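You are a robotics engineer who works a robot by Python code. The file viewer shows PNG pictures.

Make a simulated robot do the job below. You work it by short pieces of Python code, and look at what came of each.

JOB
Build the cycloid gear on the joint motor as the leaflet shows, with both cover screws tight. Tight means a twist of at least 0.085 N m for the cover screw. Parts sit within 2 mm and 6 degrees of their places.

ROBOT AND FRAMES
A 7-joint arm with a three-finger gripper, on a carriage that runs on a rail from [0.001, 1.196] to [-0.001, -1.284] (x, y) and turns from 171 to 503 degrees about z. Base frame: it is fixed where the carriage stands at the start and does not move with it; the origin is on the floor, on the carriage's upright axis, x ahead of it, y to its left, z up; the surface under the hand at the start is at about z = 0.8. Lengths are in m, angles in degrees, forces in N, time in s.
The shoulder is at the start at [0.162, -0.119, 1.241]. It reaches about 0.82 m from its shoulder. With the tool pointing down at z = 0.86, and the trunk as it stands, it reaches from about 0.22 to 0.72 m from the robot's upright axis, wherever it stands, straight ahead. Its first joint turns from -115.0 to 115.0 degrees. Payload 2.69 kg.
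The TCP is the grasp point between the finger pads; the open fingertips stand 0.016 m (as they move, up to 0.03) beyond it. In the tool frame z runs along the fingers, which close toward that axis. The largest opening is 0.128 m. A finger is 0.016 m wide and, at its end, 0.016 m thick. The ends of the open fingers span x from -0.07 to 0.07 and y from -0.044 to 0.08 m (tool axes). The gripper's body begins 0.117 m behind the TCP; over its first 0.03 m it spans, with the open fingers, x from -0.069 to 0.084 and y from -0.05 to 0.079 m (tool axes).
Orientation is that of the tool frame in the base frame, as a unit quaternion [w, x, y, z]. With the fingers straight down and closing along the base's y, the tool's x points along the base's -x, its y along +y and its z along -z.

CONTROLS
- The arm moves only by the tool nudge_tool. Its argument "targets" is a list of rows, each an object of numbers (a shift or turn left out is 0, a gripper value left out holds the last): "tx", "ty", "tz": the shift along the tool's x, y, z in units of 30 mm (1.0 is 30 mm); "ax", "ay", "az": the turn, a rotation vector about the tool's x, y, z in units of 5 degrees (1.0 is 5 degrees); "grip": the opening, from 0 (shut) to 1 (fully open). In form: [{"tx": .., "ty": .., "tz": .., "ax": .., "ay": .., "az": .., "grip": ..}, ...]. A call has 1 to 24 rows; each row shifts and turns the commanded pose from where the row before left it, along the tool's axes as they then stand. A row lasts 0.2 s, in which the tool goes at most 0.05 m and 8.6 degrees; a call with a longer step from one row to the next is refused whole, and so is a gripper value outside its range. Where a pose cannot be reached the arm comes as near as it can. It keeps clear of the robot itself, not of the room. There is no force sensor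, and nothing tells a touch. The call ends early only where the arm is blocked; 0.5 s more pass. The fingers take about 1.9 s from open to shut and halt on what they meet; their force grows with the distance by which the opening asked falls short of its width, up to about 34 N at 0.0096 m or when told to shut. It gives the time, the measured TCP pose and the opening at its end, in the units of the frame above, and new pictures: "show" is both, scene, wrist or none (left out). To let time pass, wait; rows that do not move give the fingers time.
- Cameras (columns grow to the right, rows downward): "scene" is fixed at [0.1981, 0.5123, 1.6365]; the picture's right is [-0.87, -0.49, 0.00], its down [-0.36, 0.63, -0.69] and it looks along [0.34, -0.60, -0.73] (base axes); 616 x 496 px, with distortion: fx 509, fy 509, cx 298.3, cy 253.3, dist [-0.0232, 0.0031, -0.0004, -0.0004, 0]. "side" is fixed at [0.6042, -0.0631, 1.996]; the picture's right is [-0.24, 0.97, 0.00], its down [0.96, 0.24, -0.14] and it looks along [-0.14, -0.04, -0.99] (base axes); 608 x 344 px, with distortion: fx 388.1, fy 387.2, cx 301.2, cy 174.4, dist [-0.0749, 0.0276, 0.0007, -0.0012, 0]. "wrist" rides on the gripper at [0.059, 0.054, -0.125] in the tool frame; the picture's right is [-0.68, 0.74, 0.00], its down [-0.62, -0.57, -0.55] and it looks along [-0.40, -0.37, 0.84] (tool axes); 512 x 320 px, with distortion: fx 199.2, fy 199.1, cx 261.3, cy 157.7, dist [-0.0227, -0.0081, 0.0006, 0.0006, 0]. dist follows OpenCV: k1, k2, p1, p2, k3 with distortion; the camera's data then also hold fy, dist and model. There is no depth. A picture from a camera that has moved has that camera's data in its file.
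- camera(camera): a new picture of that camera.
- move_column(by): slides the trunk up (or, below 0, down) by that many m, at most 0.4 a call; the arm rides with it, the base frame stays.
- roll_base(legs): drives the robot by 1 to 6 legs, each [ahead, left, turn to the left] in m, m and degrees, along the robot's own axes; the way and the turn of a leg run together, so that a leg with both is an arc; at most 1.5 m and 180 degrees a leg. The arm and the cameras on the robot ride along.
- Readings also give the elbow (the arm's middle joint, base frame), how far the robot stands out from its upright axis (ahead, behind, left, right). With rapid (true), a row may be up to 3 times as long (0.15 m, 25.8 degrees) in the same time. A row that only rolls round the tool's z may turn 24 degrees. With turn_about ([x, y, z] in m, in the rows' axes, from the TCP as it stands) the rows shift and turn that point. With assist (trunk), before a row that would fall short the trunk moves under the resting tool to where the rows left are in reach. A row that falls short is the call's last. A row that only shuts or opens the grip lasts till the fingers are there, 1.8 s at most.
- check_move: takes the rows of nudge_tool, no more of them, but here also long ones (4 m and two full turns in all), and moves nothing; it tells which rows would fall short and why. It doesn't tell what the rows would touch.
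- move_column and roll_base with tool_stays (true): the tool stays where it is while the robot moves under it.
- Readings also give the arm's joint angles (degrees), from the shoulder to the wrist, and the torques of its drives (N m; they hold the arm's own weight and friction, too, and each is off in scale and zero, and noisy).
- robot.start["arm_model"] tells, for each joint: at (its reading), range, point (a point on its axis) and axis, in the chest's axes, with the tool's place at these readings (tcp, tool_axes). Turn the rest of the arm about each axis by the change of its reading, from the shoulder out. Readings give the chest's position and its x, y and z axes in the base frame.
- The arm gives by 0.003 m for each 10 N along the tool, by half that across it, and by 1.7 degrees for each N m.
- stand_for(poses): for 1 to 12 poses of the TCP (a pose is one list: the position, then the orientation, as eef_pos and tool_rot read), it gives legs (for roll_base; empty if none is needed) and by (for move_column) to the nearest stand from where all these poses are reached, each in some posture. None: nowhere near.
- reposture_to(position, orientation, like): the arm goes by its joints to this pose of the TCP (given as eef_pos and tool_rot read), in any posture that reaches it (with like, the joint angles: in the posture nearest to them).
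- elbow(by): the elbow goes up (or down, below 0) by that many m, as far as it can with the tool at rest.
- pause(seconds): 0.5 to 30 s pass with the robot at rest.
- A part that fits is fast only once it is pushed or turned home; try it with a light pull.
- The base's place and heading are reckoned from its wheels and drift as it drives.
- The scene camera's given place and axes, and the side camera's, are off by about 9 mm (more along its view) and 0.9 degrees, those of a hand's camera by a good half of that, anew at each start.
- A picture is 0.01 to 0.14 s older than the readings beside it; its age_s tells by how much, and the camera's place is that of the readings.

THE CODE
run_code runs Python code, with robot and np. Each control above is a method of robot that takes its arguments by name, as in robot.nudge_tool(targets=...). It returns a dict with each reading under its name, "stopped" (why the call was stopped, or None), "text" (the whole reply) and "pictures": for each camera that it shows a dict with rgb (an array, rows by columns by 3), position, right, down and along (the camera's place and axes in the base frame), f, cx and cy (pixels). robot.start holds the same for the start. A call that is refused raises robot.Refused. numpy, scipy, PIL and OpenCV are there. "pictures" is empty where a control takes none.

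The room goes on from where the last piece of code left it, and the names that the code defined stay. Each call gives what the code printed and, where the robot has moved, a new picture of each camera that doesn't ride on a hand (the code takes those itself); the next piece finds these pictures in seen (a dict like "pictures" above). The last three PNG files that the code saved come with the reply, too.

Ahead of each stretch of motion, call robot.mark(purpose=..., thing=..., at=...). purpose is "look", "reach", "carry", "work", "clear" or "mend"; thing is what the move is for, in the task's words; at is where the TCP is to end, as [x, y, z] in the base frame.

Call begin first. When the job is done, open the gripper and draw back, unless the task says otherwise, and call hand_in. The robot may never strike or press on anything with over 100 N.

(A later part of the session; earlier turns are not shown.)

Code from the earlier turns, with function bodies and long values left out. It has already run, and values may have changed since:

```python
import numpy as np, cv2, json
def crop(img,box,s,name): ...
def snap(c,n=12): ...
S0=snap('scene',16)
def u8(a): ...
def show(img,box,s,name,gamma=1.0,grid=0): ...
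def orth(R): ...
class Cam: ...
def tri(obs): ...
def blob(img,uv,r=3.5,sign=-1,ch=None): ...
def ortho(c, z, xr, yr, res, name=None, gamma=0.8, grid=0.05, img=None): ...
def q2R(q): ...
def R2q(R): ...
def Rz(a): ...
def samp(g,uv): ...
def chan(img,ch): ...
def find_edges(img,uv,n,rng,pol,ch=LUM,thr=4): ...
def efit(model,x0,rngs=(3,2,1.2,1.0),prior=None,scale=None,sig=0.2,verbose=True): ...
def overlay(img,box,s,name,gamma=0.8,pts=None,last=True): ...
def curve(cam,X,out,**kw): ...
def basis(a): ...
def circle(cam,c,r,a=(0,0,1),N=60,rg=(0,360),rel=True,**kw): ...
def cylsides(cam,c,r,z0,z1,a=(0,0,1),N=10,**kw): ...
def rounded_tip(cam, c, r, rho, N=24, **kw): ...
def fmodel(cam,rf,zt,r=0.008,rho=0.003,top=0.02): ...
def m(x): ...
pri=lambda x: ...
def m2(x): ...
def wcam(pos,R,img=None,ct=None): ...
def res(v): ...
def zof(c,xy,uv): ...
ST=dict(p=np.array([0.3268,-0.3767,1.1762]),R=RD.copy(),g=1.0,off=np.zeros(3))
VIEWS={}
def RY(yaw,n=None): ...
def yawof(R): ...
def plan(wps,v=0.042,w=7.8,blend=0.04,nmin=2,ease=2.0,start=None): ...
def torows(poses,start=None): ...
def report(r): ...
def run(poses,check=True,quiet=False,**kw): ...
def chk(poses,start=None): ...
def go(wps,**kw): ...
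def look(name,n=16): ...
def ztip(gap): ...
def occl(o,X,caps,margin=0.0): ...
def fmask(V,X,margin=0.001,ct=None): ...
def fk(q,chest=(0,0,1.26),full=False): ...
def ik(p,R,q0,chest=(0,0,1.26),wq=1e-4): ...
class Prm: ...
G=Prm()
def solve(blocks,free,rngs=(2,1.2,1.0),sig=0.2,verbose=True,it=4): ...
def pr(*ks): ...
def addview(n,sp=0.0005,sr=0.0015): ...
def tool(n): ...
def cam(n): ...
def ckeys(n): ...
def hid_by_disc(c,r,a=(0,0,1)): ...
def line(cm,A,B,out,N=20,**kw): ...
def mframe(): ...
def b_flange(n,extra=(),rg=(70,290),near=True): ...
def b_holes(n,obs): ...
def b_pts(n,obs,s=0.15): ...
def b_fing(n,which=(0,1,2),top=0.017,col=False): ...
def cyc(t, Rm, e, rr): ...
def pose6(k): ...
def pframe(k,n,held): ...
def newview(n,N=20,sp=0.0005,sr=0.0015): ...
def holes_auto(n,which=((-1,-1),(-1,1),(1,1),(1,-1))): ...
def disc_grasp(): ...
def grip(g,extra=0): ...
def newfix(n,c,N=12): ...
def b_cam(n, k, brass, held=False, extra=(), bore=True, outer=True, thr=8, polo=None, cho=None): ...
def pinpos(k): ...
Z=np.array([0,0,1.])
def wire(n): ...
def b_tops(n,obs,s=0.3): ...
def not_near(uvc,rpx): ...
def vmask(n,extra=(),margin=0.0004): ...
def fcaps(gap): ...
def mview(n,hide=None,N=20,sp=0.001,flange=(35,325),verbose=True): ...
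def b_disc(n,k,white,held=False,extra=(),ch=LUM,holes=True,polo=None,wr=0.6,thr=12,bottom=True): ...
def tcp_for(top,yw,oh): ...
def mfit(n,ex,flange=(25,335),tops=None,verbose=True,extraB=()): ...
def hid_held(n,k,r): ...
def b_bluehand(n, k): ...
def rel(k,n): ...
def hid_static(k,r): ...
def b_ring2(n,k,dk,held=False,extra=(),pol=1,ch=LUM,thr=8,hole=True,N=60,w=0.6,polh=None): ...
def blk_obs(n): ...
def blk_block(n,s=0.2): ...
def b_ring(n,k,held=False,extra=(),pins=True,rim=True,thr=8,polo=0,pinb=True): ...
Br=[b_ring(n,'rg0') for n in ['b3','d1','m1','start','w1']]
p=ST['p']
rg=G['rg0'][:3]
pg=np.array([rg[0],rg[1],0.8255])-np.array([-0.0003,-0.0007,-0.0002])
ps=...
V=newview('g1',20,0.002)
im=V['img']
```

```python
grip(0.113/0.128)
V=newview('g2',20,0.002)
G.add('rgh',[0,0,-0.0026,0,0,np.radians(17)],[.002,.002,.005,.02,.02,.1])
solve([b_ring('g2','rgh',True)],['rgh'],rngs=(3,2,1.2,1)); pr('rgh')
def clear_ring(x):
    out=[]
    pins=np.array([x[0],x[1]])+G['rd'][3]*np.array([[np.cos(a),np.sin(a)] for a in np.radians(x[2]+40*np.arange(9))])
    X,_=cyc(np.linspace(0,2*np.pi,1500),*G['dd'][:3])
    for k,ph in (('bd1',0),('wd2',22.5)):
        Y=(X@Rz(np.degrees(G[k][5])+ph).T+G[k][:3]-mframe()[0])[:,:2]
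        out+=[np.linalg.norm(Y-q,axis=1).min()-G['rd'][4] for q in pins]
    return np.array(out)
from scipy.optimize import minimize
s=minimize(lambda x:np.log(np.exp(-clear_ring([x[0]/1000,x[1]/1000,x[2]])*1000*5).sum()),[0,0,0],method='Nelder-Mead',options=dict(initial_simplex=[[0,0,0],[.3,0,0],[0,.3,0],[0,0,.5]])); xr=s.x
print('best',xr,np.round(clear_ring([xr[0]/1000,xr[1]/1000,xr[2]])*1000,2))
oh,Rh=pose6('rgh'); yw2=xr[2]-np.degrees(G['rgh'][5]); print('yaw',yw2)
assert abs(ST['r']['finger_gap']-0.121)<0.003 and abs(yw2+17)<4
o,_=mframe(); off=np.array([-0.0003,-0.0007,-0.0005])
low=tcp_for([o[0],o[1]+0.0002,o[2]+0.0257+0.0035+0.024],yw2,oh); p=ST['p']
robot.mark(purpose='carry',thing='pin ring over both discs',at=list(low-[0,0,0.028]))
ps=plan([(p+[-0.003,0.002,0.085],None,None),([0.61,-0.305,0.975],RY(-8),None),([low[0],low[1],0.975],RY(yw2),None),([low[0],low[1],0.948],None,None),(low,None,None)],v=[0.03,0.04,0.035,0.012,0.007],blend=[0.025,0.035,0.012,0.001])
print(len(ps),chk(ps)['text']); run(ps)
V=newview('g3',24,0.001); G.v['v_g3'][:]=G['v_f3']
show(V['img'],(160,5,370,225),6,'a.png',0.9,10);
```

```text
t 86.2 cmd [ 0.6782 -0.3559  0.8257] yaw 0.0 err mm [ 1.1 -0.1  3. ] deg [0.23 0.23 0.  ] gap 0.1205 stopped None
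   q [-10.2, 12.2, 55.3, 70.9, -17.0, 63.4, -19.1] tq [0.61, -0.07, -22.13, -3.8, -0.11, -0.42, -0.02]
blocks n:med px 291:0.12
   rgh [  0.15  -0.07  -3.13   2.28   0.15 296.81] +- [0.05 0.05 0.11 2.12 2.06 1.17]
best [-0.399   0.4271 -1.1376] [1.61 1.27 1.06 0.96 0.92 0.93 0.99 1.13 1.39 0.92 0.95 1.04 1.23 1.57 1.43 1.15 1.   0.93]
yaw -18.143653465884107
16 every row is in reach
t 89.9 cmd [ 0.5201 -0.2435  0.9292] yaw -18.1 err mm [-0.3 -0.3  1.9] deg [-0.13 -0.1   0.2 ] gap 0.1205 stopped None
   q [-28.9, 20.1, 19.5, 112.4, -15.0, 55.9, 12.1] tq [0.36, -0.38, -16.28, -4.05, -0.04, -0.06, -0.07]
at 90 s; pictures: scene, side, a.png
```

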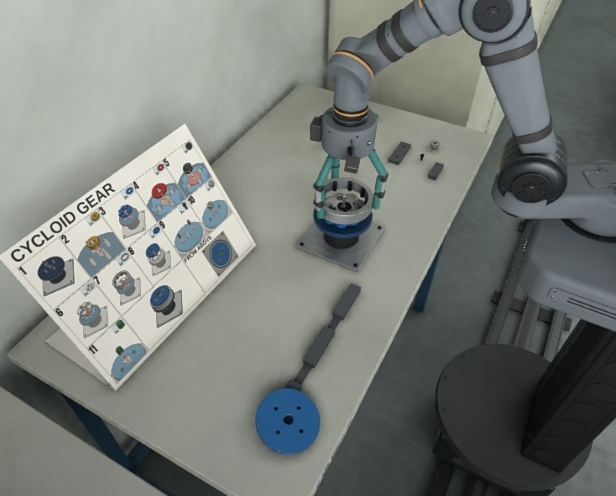

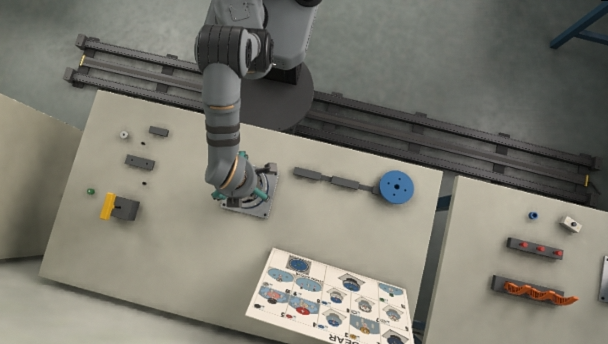

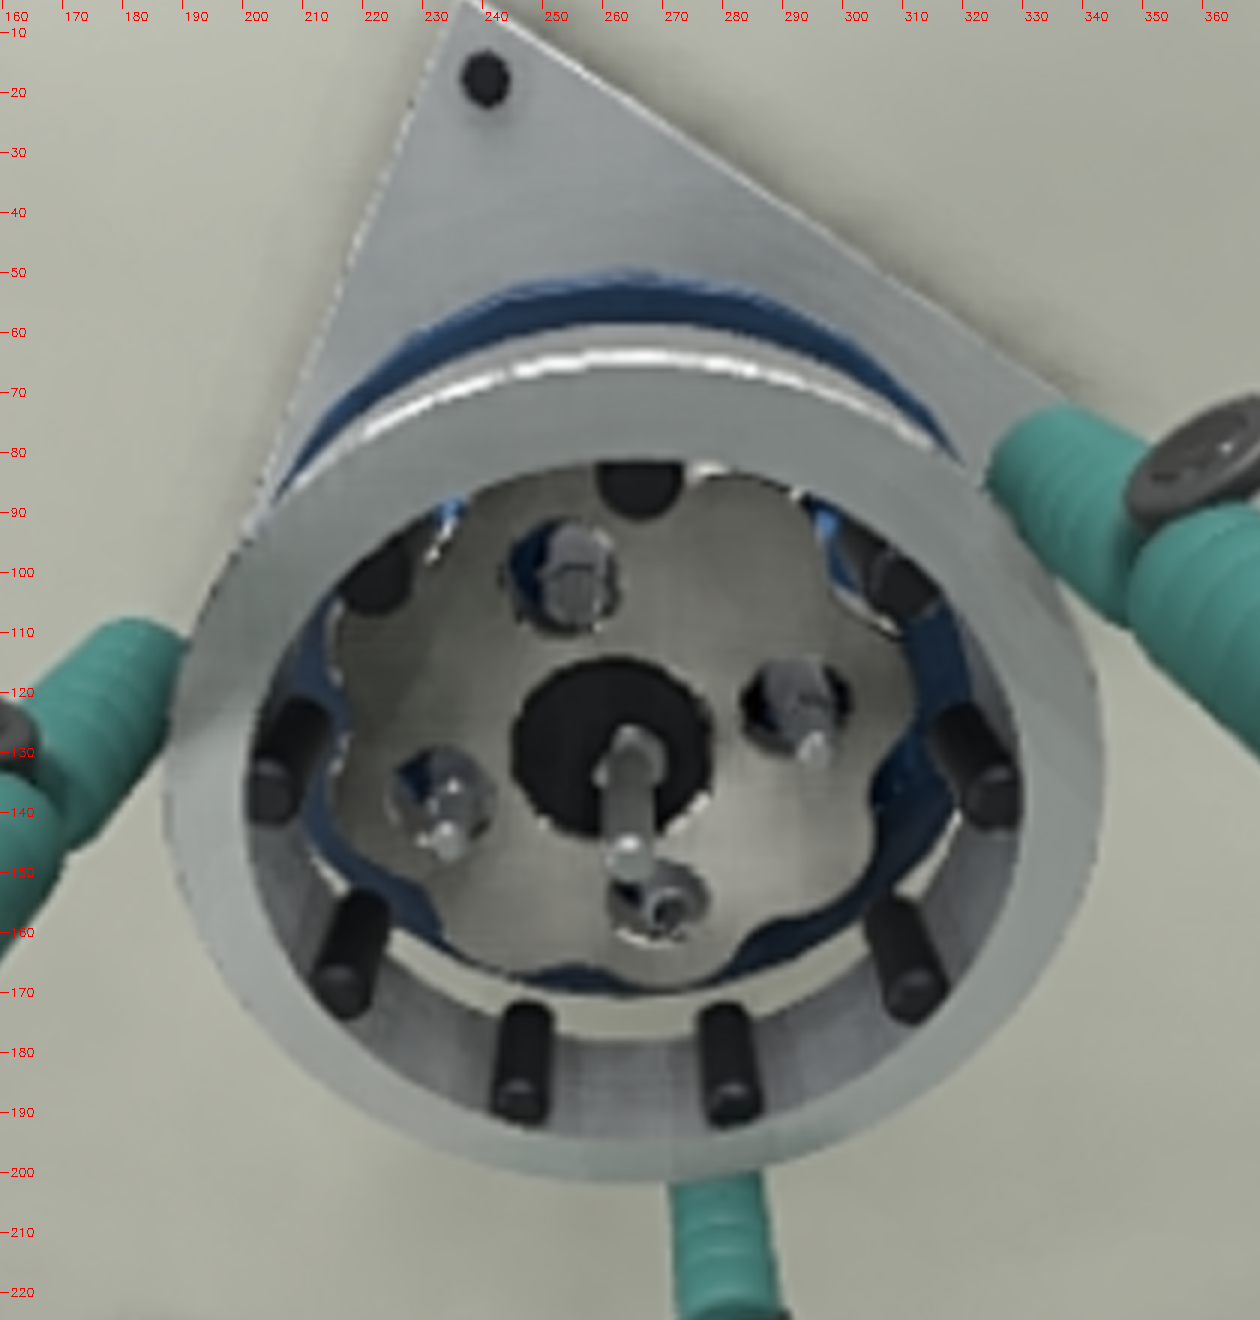

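```python
def hid_ring(n,k):
    def f(cm,X):
        o,R=pframe(k,n,True); a=R[:,2]; d=G['rd']; D=X-cm.p; ok=np.ones(len(X),bool); rr=[]
        for h in (0,d[2]):
            t=((o-a*h-cm.p)@a)/(D@a); rr.append(np.linalg.norm(cm.p+t[:,None]*D-(o-a*h),axis=1))
        ok=((rr[0]<d[1]-0.001)&(rr[1]<d[1]-0.001))|((rr[0]>d[0]+0.001)&(rr[1]>d[0]+0.001))
        caps=[(o+d[3]*R@np.array([np.cos(j*2*np.pi/9),np.sin(j*2*np.pi/9),0])-a*0.003,o+d[3]*R@np.array([np.cos(j*2*np.pi/9),np.sin(j*2*np.pi/9),0])-a*0.021,0.0058) for j in range(9)]
        return ok&~occl(cm.p,X,caps)
    return f
G.add('rgh3',G['rgh'],[.002,.002,.002,.01,.01,.1])
solve([b_ring('g3','rgh3',True)],['rgh3'],rngs=(2,1.2,1)); pr('rgh','rgh3')
im=V['img']; hh=hid_ring('g3','rgh3')
Bg=[b_flange('g3',[hh,hid_static('wd2',0.046)],rg=(25,335),near=False),b_holes('g3',{(-1,1):blob(im,(240.7,17.9),6)}),b_disc('g3','wd2',True,extra=[hh])]
solve(Bg,['v_g3'],rngs=(2,1.2,1)); pr('v_g3'); rel('rgh3','g3')
overlay(im,(180,40,350,205),7,'a.png',pts=wire('g3'));
```

```text
blocks n:med px 313:0.15
   rgh [  0.15  -0.07  -3.13   2.28   0.15 296.81] +- 
   rgh3 [  0.12  -0.04  -2.88   4.21   4.05 296.96] +- [0.04 0.05 0.1  1.9  1.9  0.95]
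blocks n:med px 35:0.15 2:0.10 177:0.20
   v_g3 [ 0.08 -0.64 -0.12 -1.74 -1.1   0.81] +- [0.08 0.09 0.11 1.05 1.04 1.02]
rgh3 top - motor mm [ 0.36  0.3  53.83] yaw -0.98 tilt [ 0.08 -0.2 ]
at 90 s; pictures: a.png
```

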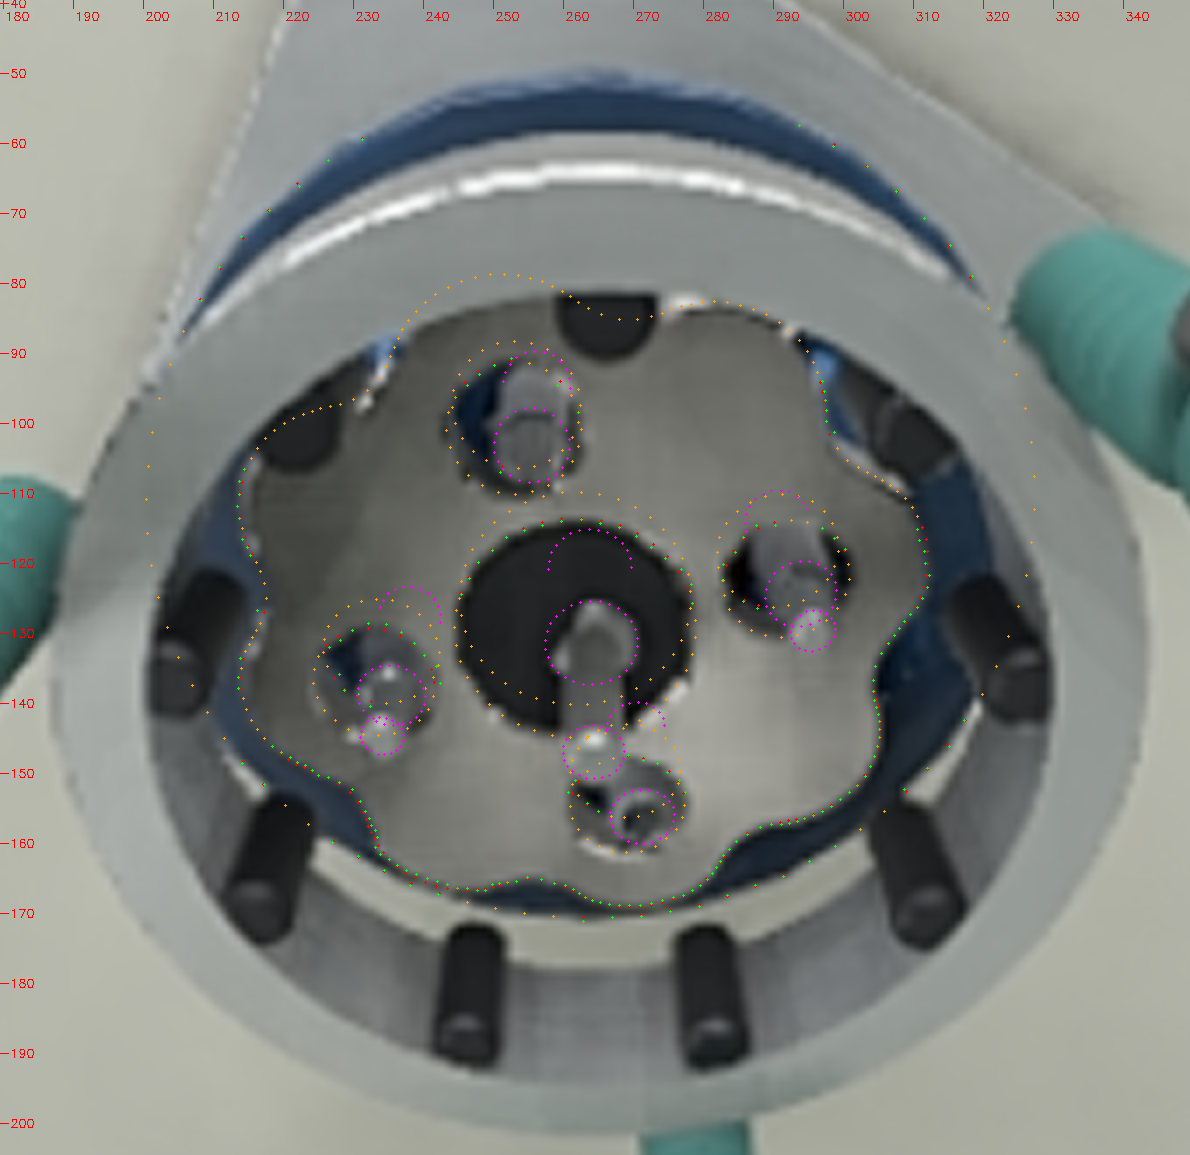

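```python
p=ST['p']+[-0.0005,-0.0001,0]
go([(p-[0,0,0.002],RY(yawof(ST['R'])+0.35),None),(p-[0,0,0.029],None,None)],v=[0.0015,0.004],blend=0.0005,ease=1.5)
V=newview('g4',24,0.001); G.v['v_g4'][:]=G['v_g3']; im=V['img']
G.add('rgh4',G['rgh3'],[.002,.002,.002,.01,.01,.1])
solve([b_ring('g4','rgh4',True,pinb=False)],['rgh4'],rngs=(2,1.2,1)); pr('rgh4')
hh=hid_ring('g4','rgh4')
Bg=[b_holes('g4',holes_auto('g4',[(-1,1)])),b_disc('g4','wd2',True,extra=[hh])]
solve(Bg,['v_g4'],rngs=(3,2,1.2,1)); pr('v_g4'); rel('rgh4','g4')
show(im,(170,30,360,215),7,'a.png',0.9,10);
```

```text
t 92.1 cmd [ 0.5196 -0.2436  0.9002] yaw -17.8 err mm [0.5 0.5 3.6] deg [0.13 0.1  0.3 ] gap 0.1205 stopped None
   q [-29.3, 20.8, 22.9, 115.0, -12.8, 49.1, 13.2] tq [0.41, -0.77, -15.98, -3.84, -0.06, -0.22, -0.04]
blocks n:med px 214:0.15
   rgh4 [  0.08  -0.04  -2.74   5.78   6.82 300.85] +- [0.06 0.05 0.11 2.24 2.31 2.62]
blocks n:med px 2:0.31 100:0.20
   v_g4 [ 0.06 -0.54  1.73  0.73  3.86  2.69] +- [0.07 0.08 0.18 1.09 1.13 1.14]
rgh4 top - motor mm [-0.21  0.32 26.81] yaw -0.29 tilt [ 0.49 -0.48]
at 92 s; pictures: scene, side, a.png
```

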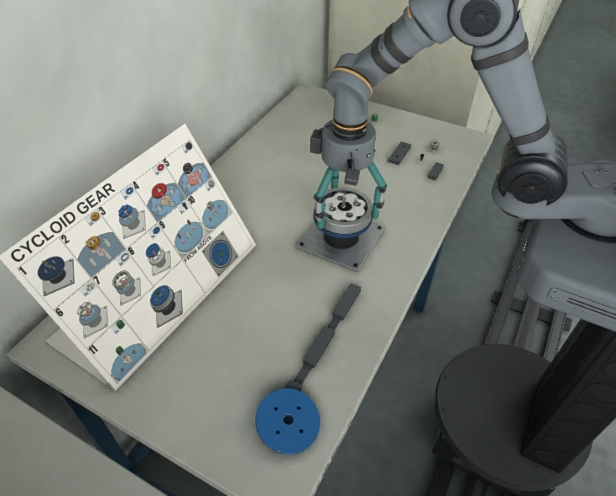

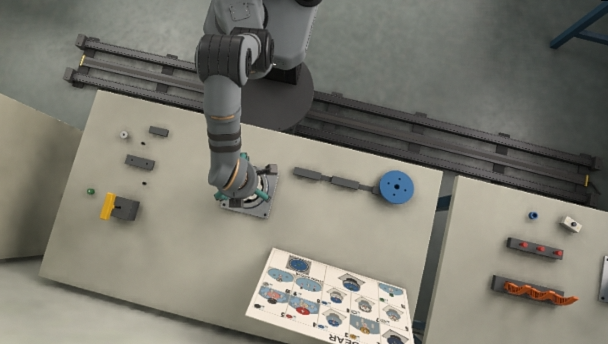

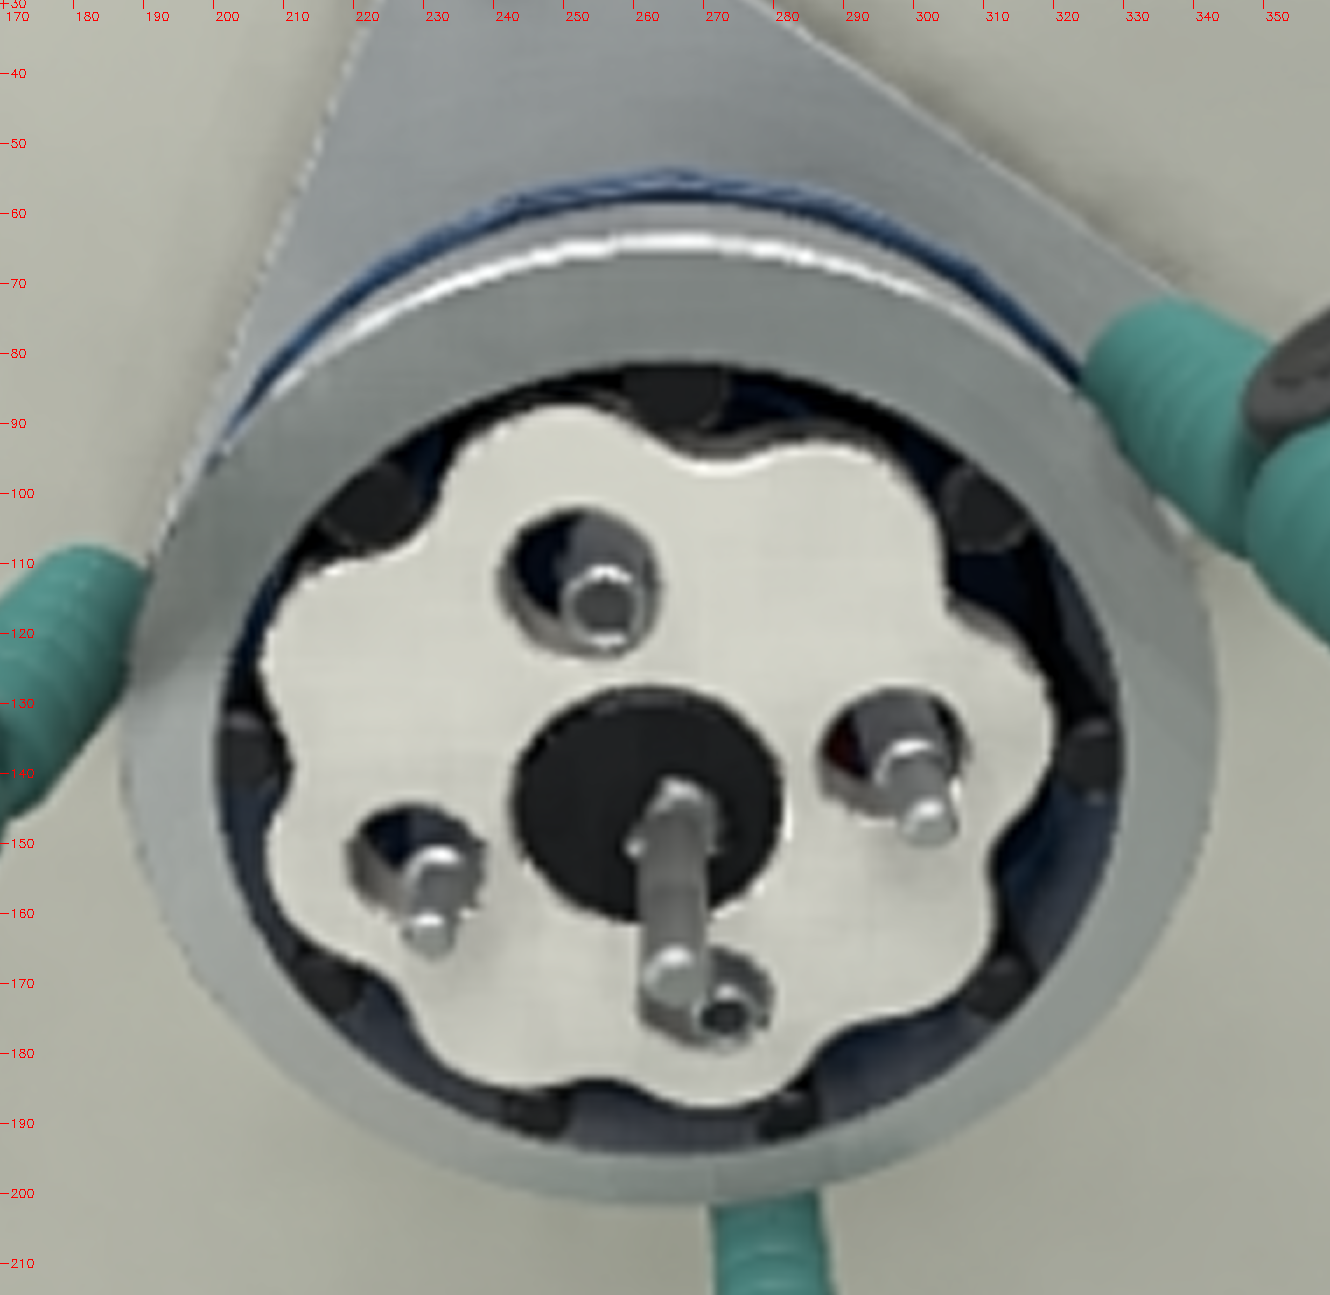

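```python
robot.mark(purpose='clear',thing='pin ring',at=[float(ST['p'][0]),float(ST['p'][1]),0.96])
grip(1.0)
V=newview('g5',24,0.001); G.v['v_g5'][:]=G['v_g3']; im=V['img']
G.add('rg1',np.r_[mframe()[0]+[0,0,0.0265],0,0,0],[.002,.002,.003,.005,.005,.1])
solve([b_holes('g5',holes_auto('g5',[(-1,1)])),b_disc('g5','wd2',True)],['v_g5'],rngs=(3,2,1.2,1)); pr('v_g5')
solve([b_ring('g5','rg1',False,pinb=False)],['rg1'],rngs=(2,1.2,1)); print((G['rg1'][:3]-mframe()[0])*1000,np.degrees(G['rg1'][3:]))
G.add('cvd',[0.052,0.007,0.0068,0.003,0.0275],[0.003,0.002,0.001,0.001,0.0003]) # r, thickness, centre hole, small hole, hole circle
cp=np.array([G['p_cov%d'%i] for i in (1,2,3,4)]); u,s,vt=np.linalg.svd(cp-cp.mean(0)); n=vt[2]*np.sign(vt[2][2]); print(cp.mean(0),n)
G.add('cv0',np.r_[cp.mean(0),-n[1],n[0],np.arctan2(cp[0,1]-cp[2,1],cp[0,0]-cp[2,0])],[.01,.01,.01,.1,.1,.1])
def b_cover(n,k,held=False,extra=(),polo=1,thr=10,rim=True,small=(0,1,2,3),centre=True,bottom=True,wc=0.6):
    def fn(G):
        cm=cam(n); o,R=pframe(k,n,held); d=G['cvd']; mk=vmask(n,extra); L=[]; a=R[:,2]
        def facing(X,N): v=cm.p-X; return (v*N).sum(1)/np.linalg.norm(v,axis=1)
        th=np.linspace(0,2*np.pi,120,endpoint=False); u=np.stack([np.cos(th),np.sin(th),0*th],1)@R.T
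        if rim:
            X=o+d[0]*u-a*0.0005; f=facing(X,u)
            L.append(curve(cm,X,u,pol=polo,thr=thr,w=0.5,mask=lambda X,f=f:mk(X)&(f<0)))
            if bottom: L.append(curve(cm,X-a*d[1],u,pol=polo,thr=thr,w=0.4,mask=lambda X,f=f:mk(X)&(f>0.05)))
        H=([(o,d[2],u[::4],wc)] if centre else [])+[(o+d[4]*R@np.array([np.cos(j*np.pi/2),np.sin(j*np.pi/2),0]),d[3],u[::8],0.7) for j in small]
        for c,r,uu,w in H:
            L.append(curve(cm,c+r*uu,-uu,pol=-1,thr=thr,w=w,rmax=1.5,mask=mk))
        return L
    return (ckeys(n)+[k,'cvd'],fn)
Bcv=[b_cover(n,'cv0') for n in ('S0','D0')]
solve(Bcv,['cv0','cvd'],rngs=(3,2,1.2,1)); pr('cv0','cvd'); o,R=pose6('cv0'); print(R[:,2],np.degrees(G['cv0'][3:]))
overlay(S0['rgb'],(248,375,328,460),12,'a.png')
ortho(cam('D0'),0.812,(0.33,0.48),(0.10,0.28),0.0002,'b.png',0.8,0.02);
```

```text
t 92.6 cmd [ 0.5196 -0.2436  0.9002] yaw -17.8 err mm [ 0.1 -0.8  1.8] deg [0.13 0.1  0.3 ] gap 0.1281 stopped None
   q [-29.2, 20.8, 23.1, 115.0, -12.7, 48.8, 13.1] tq [-0.65, -0.42, -15.39, -3.12, -0.15, -0.15, -0.02]
blocks n:med px 2:0.43 204:0.14
   v_g5 [ 0.55 -0.41  0.46  1.72  3.96  3.46] +- [0.05 0.06 0.08 0.99 1.06 1.02]
blocks n:med px 217:0.13
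[ 0.1516  0.4665 26.2804] [0.3234 0.4521 1.9462]
[0.4064 0.1931 0.8165] [-0.2003 -0.0049  0.9797]
blocks n:med px 174:0.11 183:0.07
   cv0 [ 406.45  193.09  816.7    -0.49 -215.68 -168.77] +- [0.07 0.08 0.21 7.51 8.27 3.28]
   cvd [54.11  7.05  8.03  3.13 27.52] +- [0.12 0.73 0.11 0.06 0.09]
[-0.214   0.0005  0.9768] [ -0.0278 -12.3574  -9.6698]
at 93 s; pictures: scene, side, a.png, b.png
```

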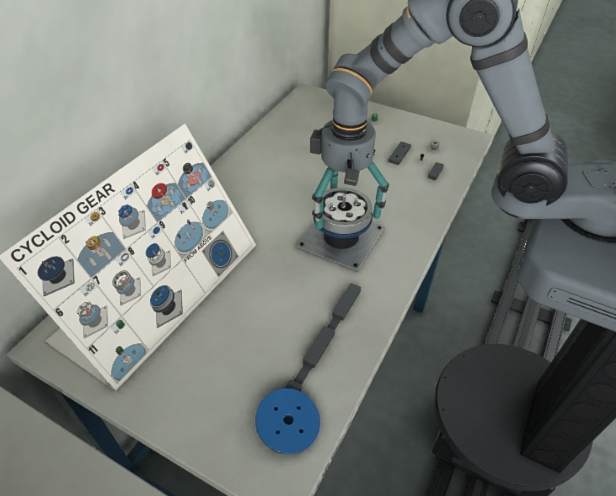

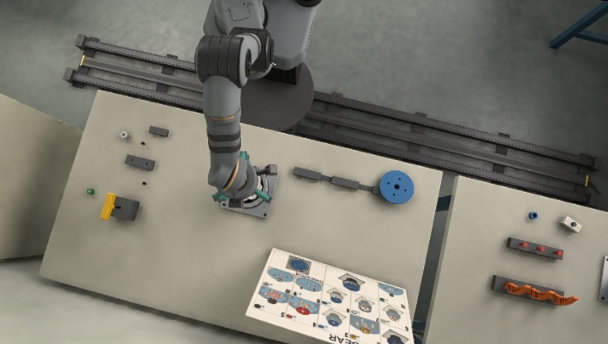

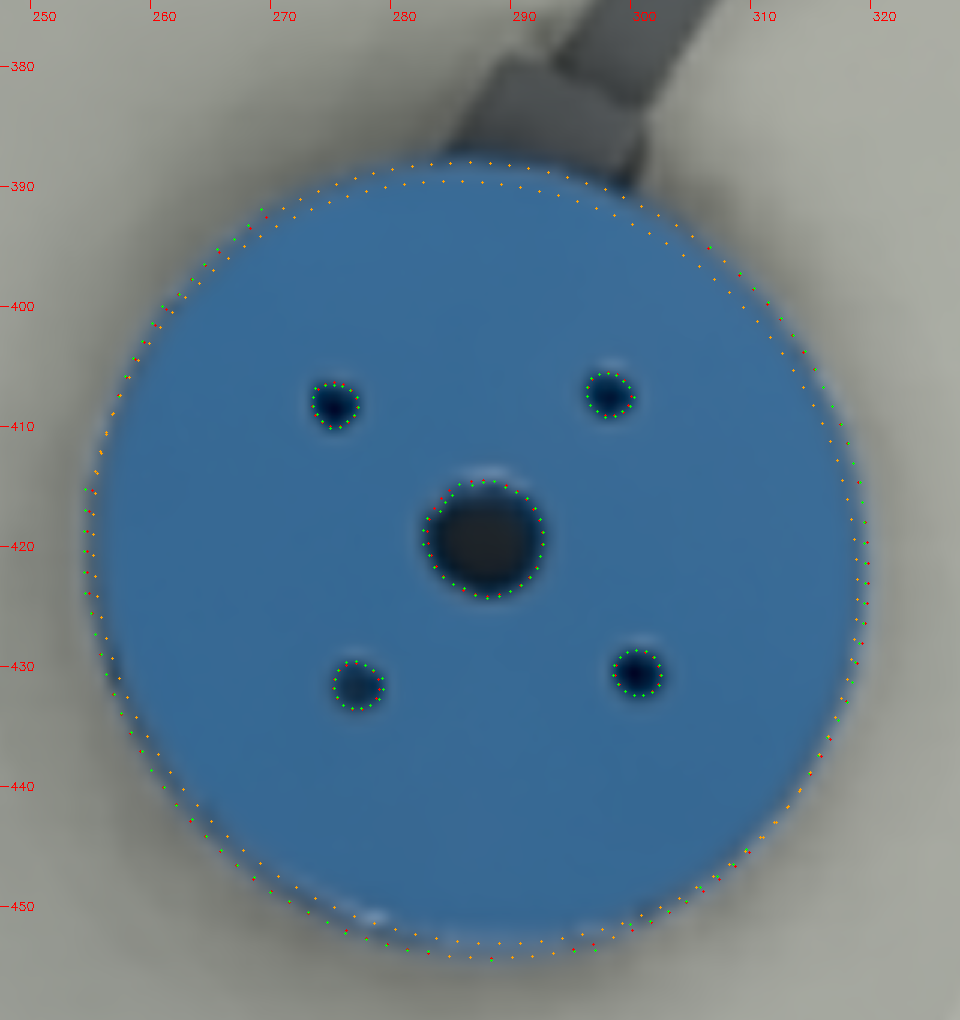

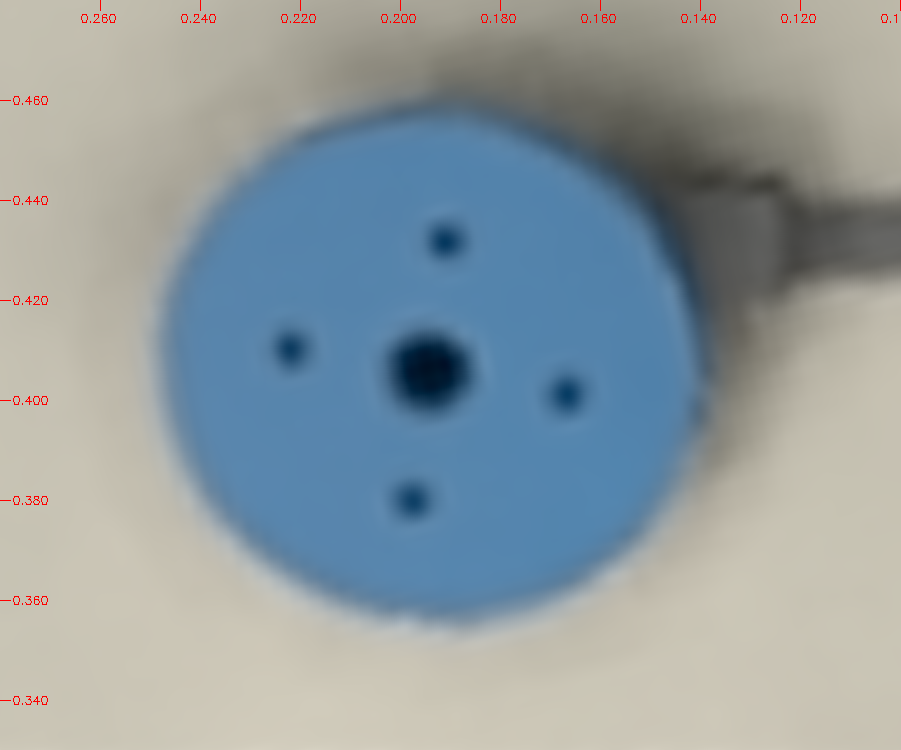

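```python
p=ST['p']; o,R=pose6('cv0'); nC=R[:,2]
pre=o+nC*0.040
ps=plan([(p+[0,0,0.06],None,None),([0.50,-0.12,0.965],RY(-3),None),([0.40,0.165,0.92],RY(27,nC),0.98),(pre,RY(30,nC),0.97)],v=[0.018,0.042,0.042,0.018],blend=[0.012,0.05,0.03])
print(len(ps),chk(ps)['text'])
```

```text
20 every row is in reach
at 93 s; pictures: scene, side
```

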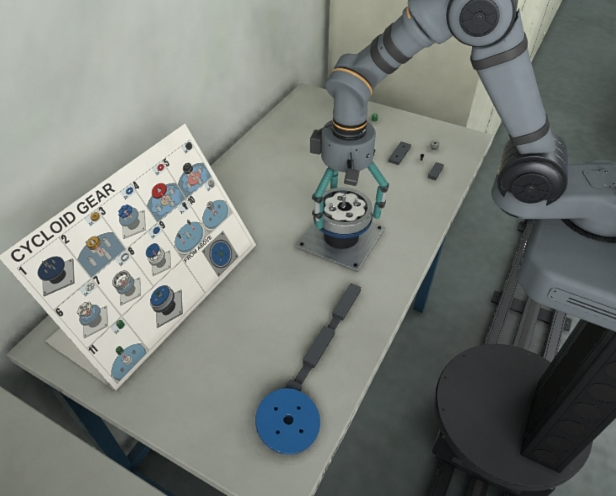

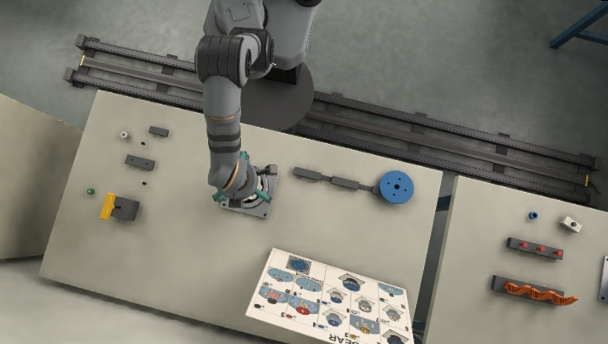

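```python
robot.mark(purpose='reach',thing='blue cover',at=list(o+nC*0.016))
run(ps)
V=newview('h1',30,0.003,0.002); im=V['img']
G.add('cv1',G['cv0'],[.01,.01,.01,.1,.1,.1])
solve([b_cover('h1','cv1')],['cv1'],rngs=(5,3,2,1.2)); solve([b_cover('h1','cv1')],['cv1','cvd'],rngs=(1.2,1)); pr('cv0','cv1','cvd')
overlay(im,(185,55,345,195),8,'a.png'); show(im,(225,90,305,165),14,'b.png',0.8,10);
```

```text
t 97.0 cmd [0.3979 0.1931 0.8558] yaw 30.0 err mm [-2.1 -1.7  1.3] deg [ 0.07 -0.23 -0.02] gap 0.1248 stopped None
   q [-60.5, -4.5, 53.7, 67.9, -31.2, 63.2, 25.8] tq [0.11, -0.51, -23.05, -4.0, -0.26, -0.43, -0.02]
blocks n:med px 191:0.20
blocks n:med px 187:0.13
   cv0 [ 406.45  193.09  816.7    -0.49 -215.68 -168.77] +- 
   cv1 [ 408.61  193.97  817.46   -6.66 -220.81 -169.14] +- [1.23 0.16 1.61 3.99 3.79 2.47]
   cvd [53.88  5.52  8.25  3.3  27.43] +- [0.58 0.88 0.11 0.05 0.29]
at 97 s; pictures: scene, side, a.png, b.png
```

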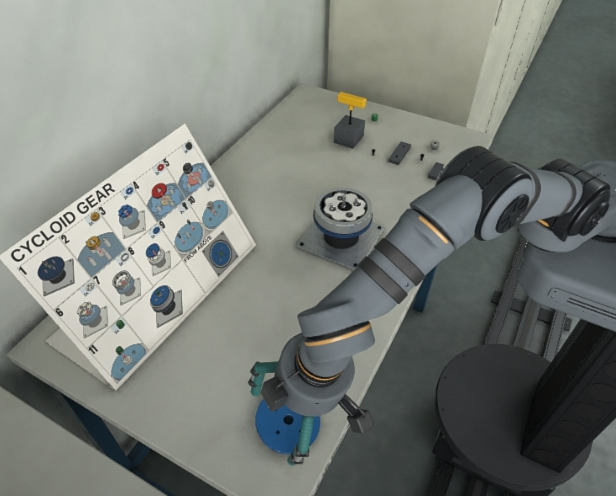

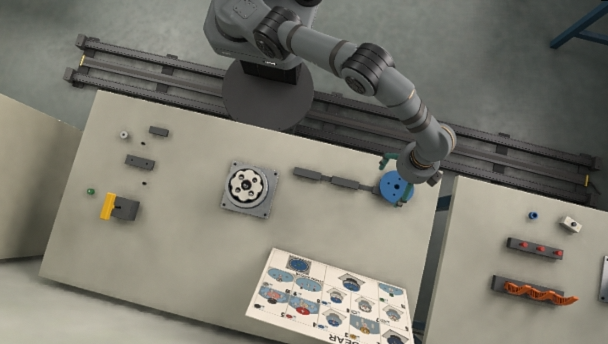

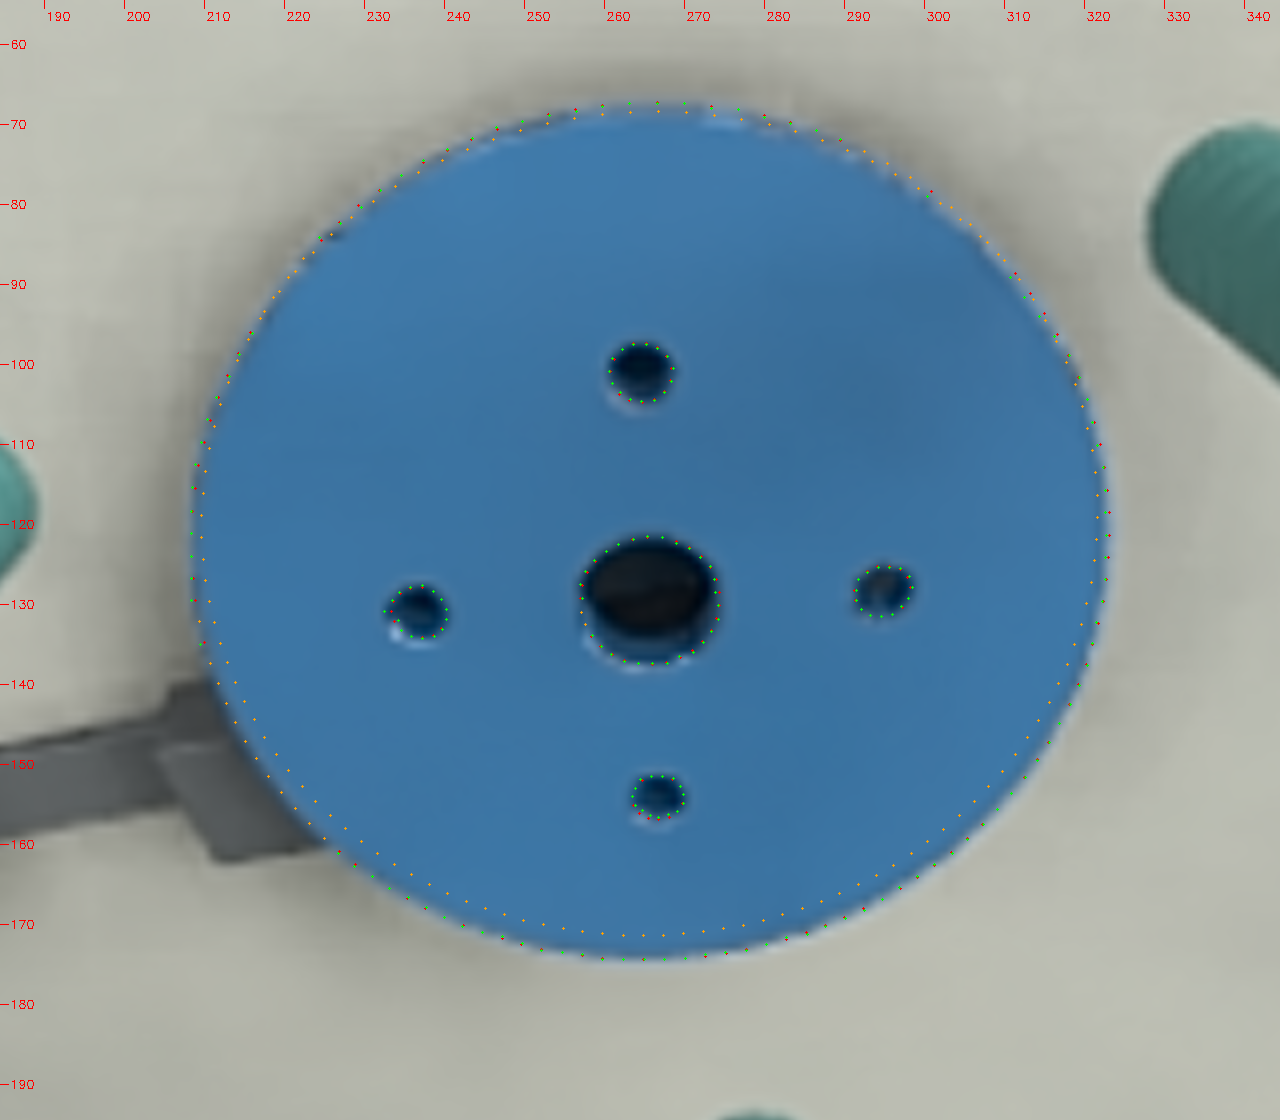

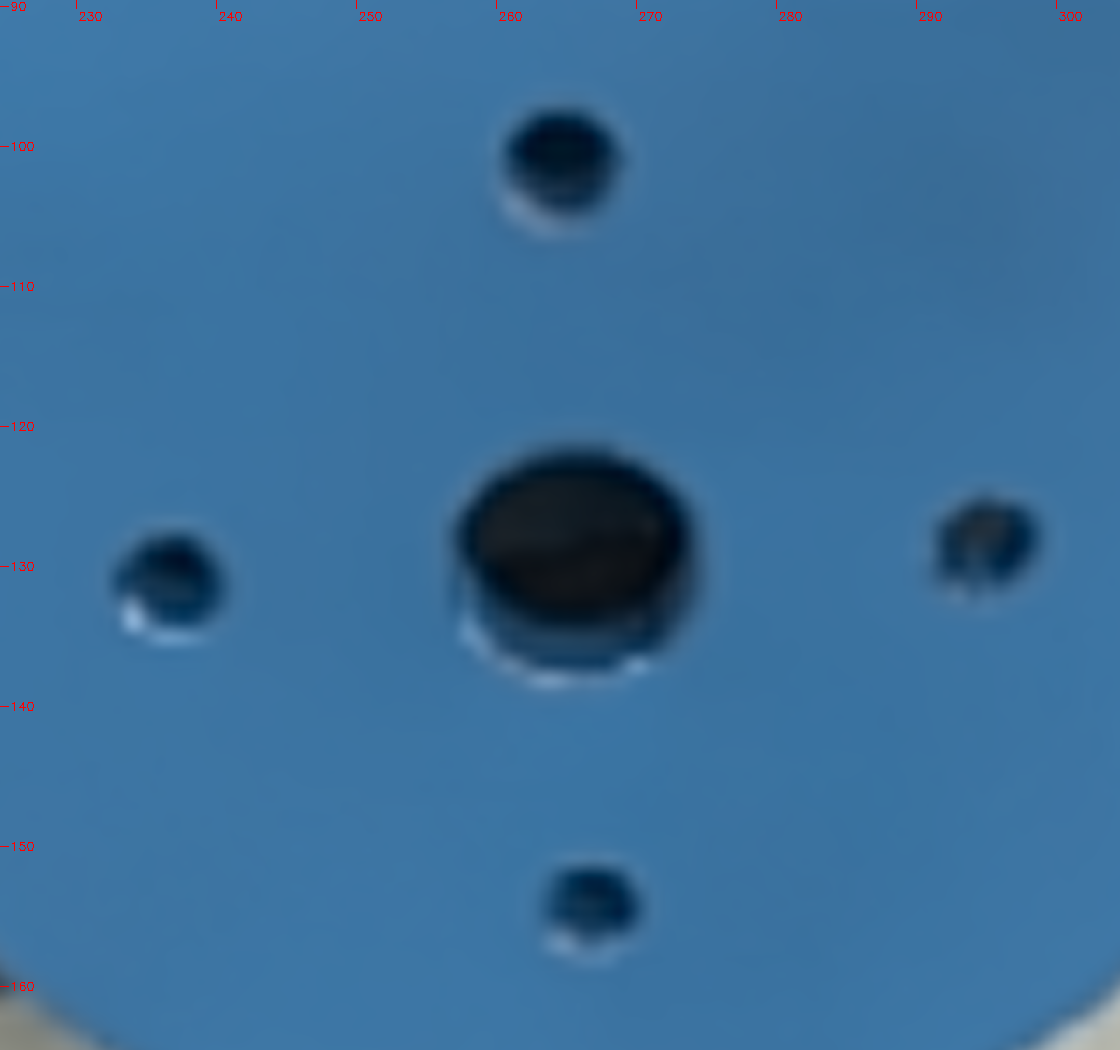

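```python
G.add('hr',[0.0033]*4,0.001)
def b_hr(n,k,held):
    def fn(G):
        cm=cam(n); o,R=pframe(k,n,held); th=np.linspace(0,2*np.pi,24,endpoint=False); u=np.stack([np.cos(th),np.sin(th),0*th],1)@R.T
        return [curve(cm,o+G['cvd'][4]*R@np.array([np.cos(j*np.pi/2),np.sin(j*np.pi/2),0])+G['hr'][j]*u,-u,pol=-1,thr=10,w=0.7,rmax=1.5) for j in range(4)]
    return (['hr'],fn)
for n,k in (('h1','cv1'),('S0','cv0')): solve([b_hr(n,k,False)],['hr'],rngs=(1.2,1)); pr('hr')
G.v['cvd'][4]=G.mu['cvd'][4]=0.02745; G.sd['cvd'][4]=0.00005; G.v['cvd'][1]=G.mu['cvd'][1]=0.0068; G.sd['cvd'][1]=0.0003
solve([b_cover('h1','cv1')],['cv1','cvd'],rngs=(1.2,1)); pr('cv1','cvd')
o,R=pose6('cv1'); nC=R[:,2]; print(nC,(o-nC*0.008+R@Rz(9.7)@np.array([-0.0535,0,0]))[2])
pg=o+nC*(ztip(0.108)-0.006)
go([(pg,RY(30,nC),0.93)],v=0.007)
grip((0.108-0.008)/0.128)
V=newview('h2',24,0.003,0.002); im=V['img']
G.add('cvh',[0,0,-0.0165,0,0,np.radians(-39.7)],[.002,.002,.005,.03,.03,.1])
solve([b_cover('h2','cvh',True)],['cvh'],rngs=(3,2,1.2,1)); pr('cvh')
overlay(im,(185,55,345,200),7,'a.png');
```

```text
blocks n:med px 96:0.11
   hr [3.26 3.26 3.32 3.37] +- [0.08 0.06 0.06 0.07]
blocks n:med px 96:0.07
   hr [3.1  3.21 3.22 3.13] +- [0.11 0.1  0.1  0.11]
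blocks n:med px 188:0.14
   cv1 [ 408.74  193.96  817.32   -6.27 -222.5  -168.94] +- [0.34 0.06 0.46 4.03 3.76 2.49]
   cvd [53.86  6.72  8.25  3.31 27.45] +- [0.16 0.29 0.08 0.04 0.05]
[-0.2207  0.0062  0.9753] 0.7977074245770798
t 98.8 cmd [0.4051 0.1941 0.8334] yaw 30.0 err mm [-1.7 -1.7  1. ] deg [-0.33  0.2   0.05] gap 0.1195 stopped None
   q [-60.2, -4.2, 57.5, 65.5, -31.4, 61.9, 26.2] tq [-0.43, -0.6, -23.72, -4.01, -0.31, -0.29, -0.03]
t 100.2 cmd [0.4051 0.1941 0.8334] yaw 30.0 err mm [-1.5 -1.2  1.4] deg [-0.22  0.23  0.06] gap 0.1077 stopped None
   q [-60.2, -4.2, 57.6, 65.2, -31.4, 62.2, 26.0] tq [0.3, -0.25, -23.25, -4.2, -0.46, -0.44, 0.02]
blocks n:med px 167:0.18
   cvh [   0.14    0.02  -16.32    2.42   -7.87 -695.68] +- [0.08 0.07 0.19 3.16 3.66 2.45]
at 100 s; pictures: scene, side, a.png
```

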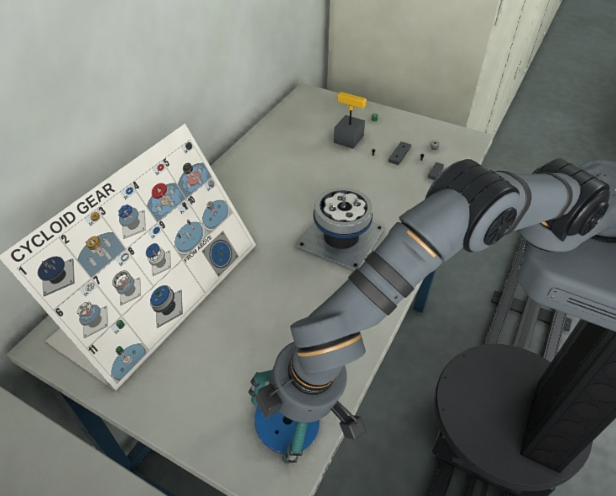

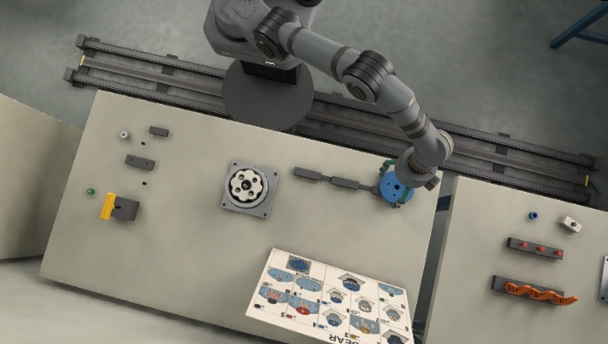

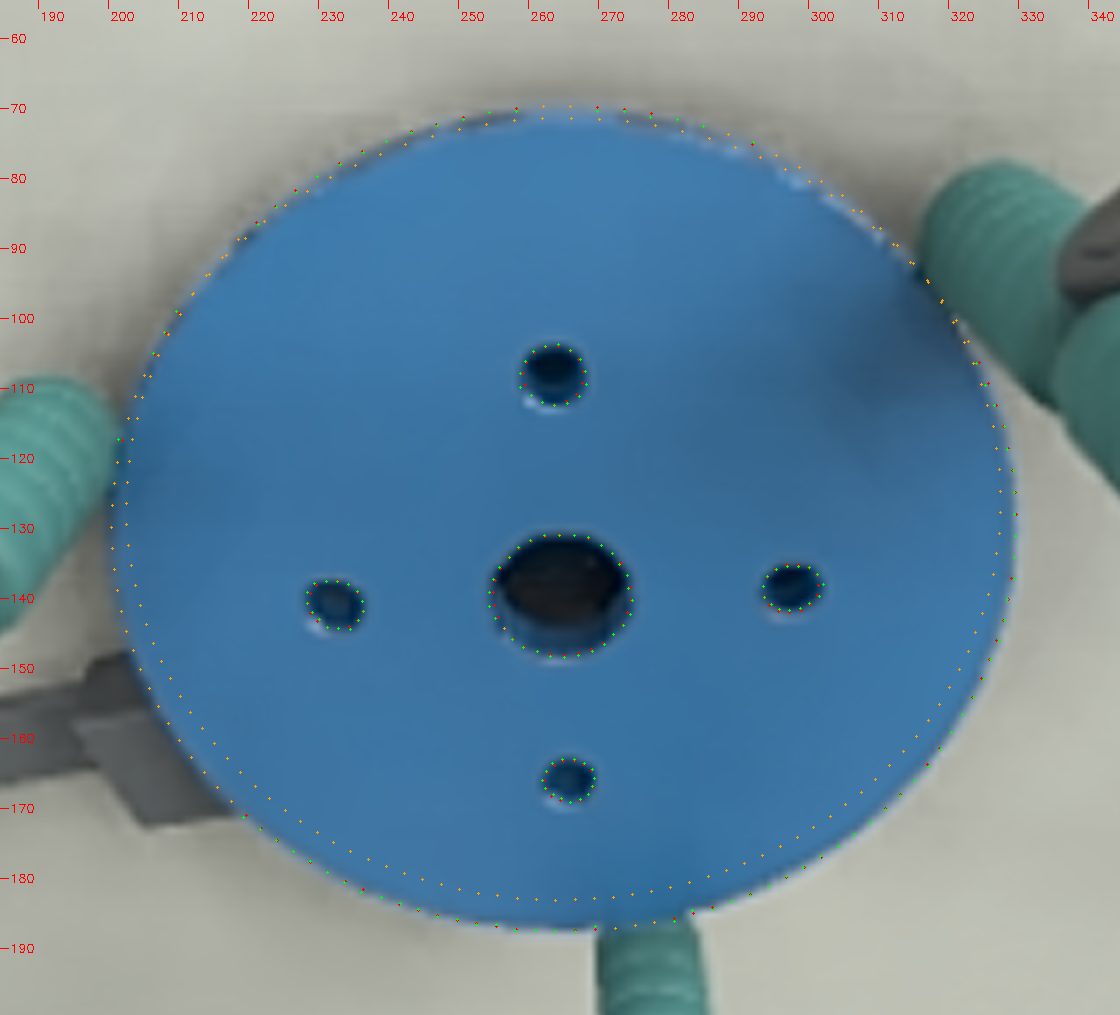

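```python
oh,Rh=pose6('cvh'); yw2=-45-np.degrees(G['cvh'][5])+np.degrees(G['mot'][3]); print(yw2)
o,_=mframe(); off=np.array([0.0,-0.0006,-0.0003])
low=tcp_for([o[0],o[1],o[2]+0.0475],yw2,oh); p=ST['p']
robot.mark(purpose='carry',thing='blue cover onto the studs',at=list(low-[0,0,0.013]))
ps=plan([(p+nC*0.05,None,None),([0.43,0.06,0.94],RY(18,nC*0.4+Z*0.6),None),([0.50,-0.13,0.975],RY(2),None),([low[0],low[1],0.974],RY(yw2),None),([low[0],low[1],0.952],None,None),(low,None,None)],v=[0.022,0.04,0.042,0.035,0.012,0.007],blend=[0.02,0.05,0.04,0.012,0.001])
print(len(ps),chk(ps)['text']); run(ps)
V=newview('h3',30,0.001); G.v['v_h3'][:]=G['v_g3']
show(V['img'],(160,0,370,215),6,'a.png',0.9,10);
```

```text
-5.246357104752892
20 every row is in reach
t 104.4 cmd [ 0.5198 -0.2439  0.9365] yaw -5.2 err mm [-0.4 -0.1  1.7] deg [-0.22  0.24 -0.26] gap 0.1077 stopped None
   q [-25.8, 15.7, 18.4, 111.8, -15.8, 58.5, 0.1] tq [-0.61, -0.22, -15.59, -3.77, -0.01, -0.09, -0.02]
at 104 s; pictures: scene, side, a.png
```

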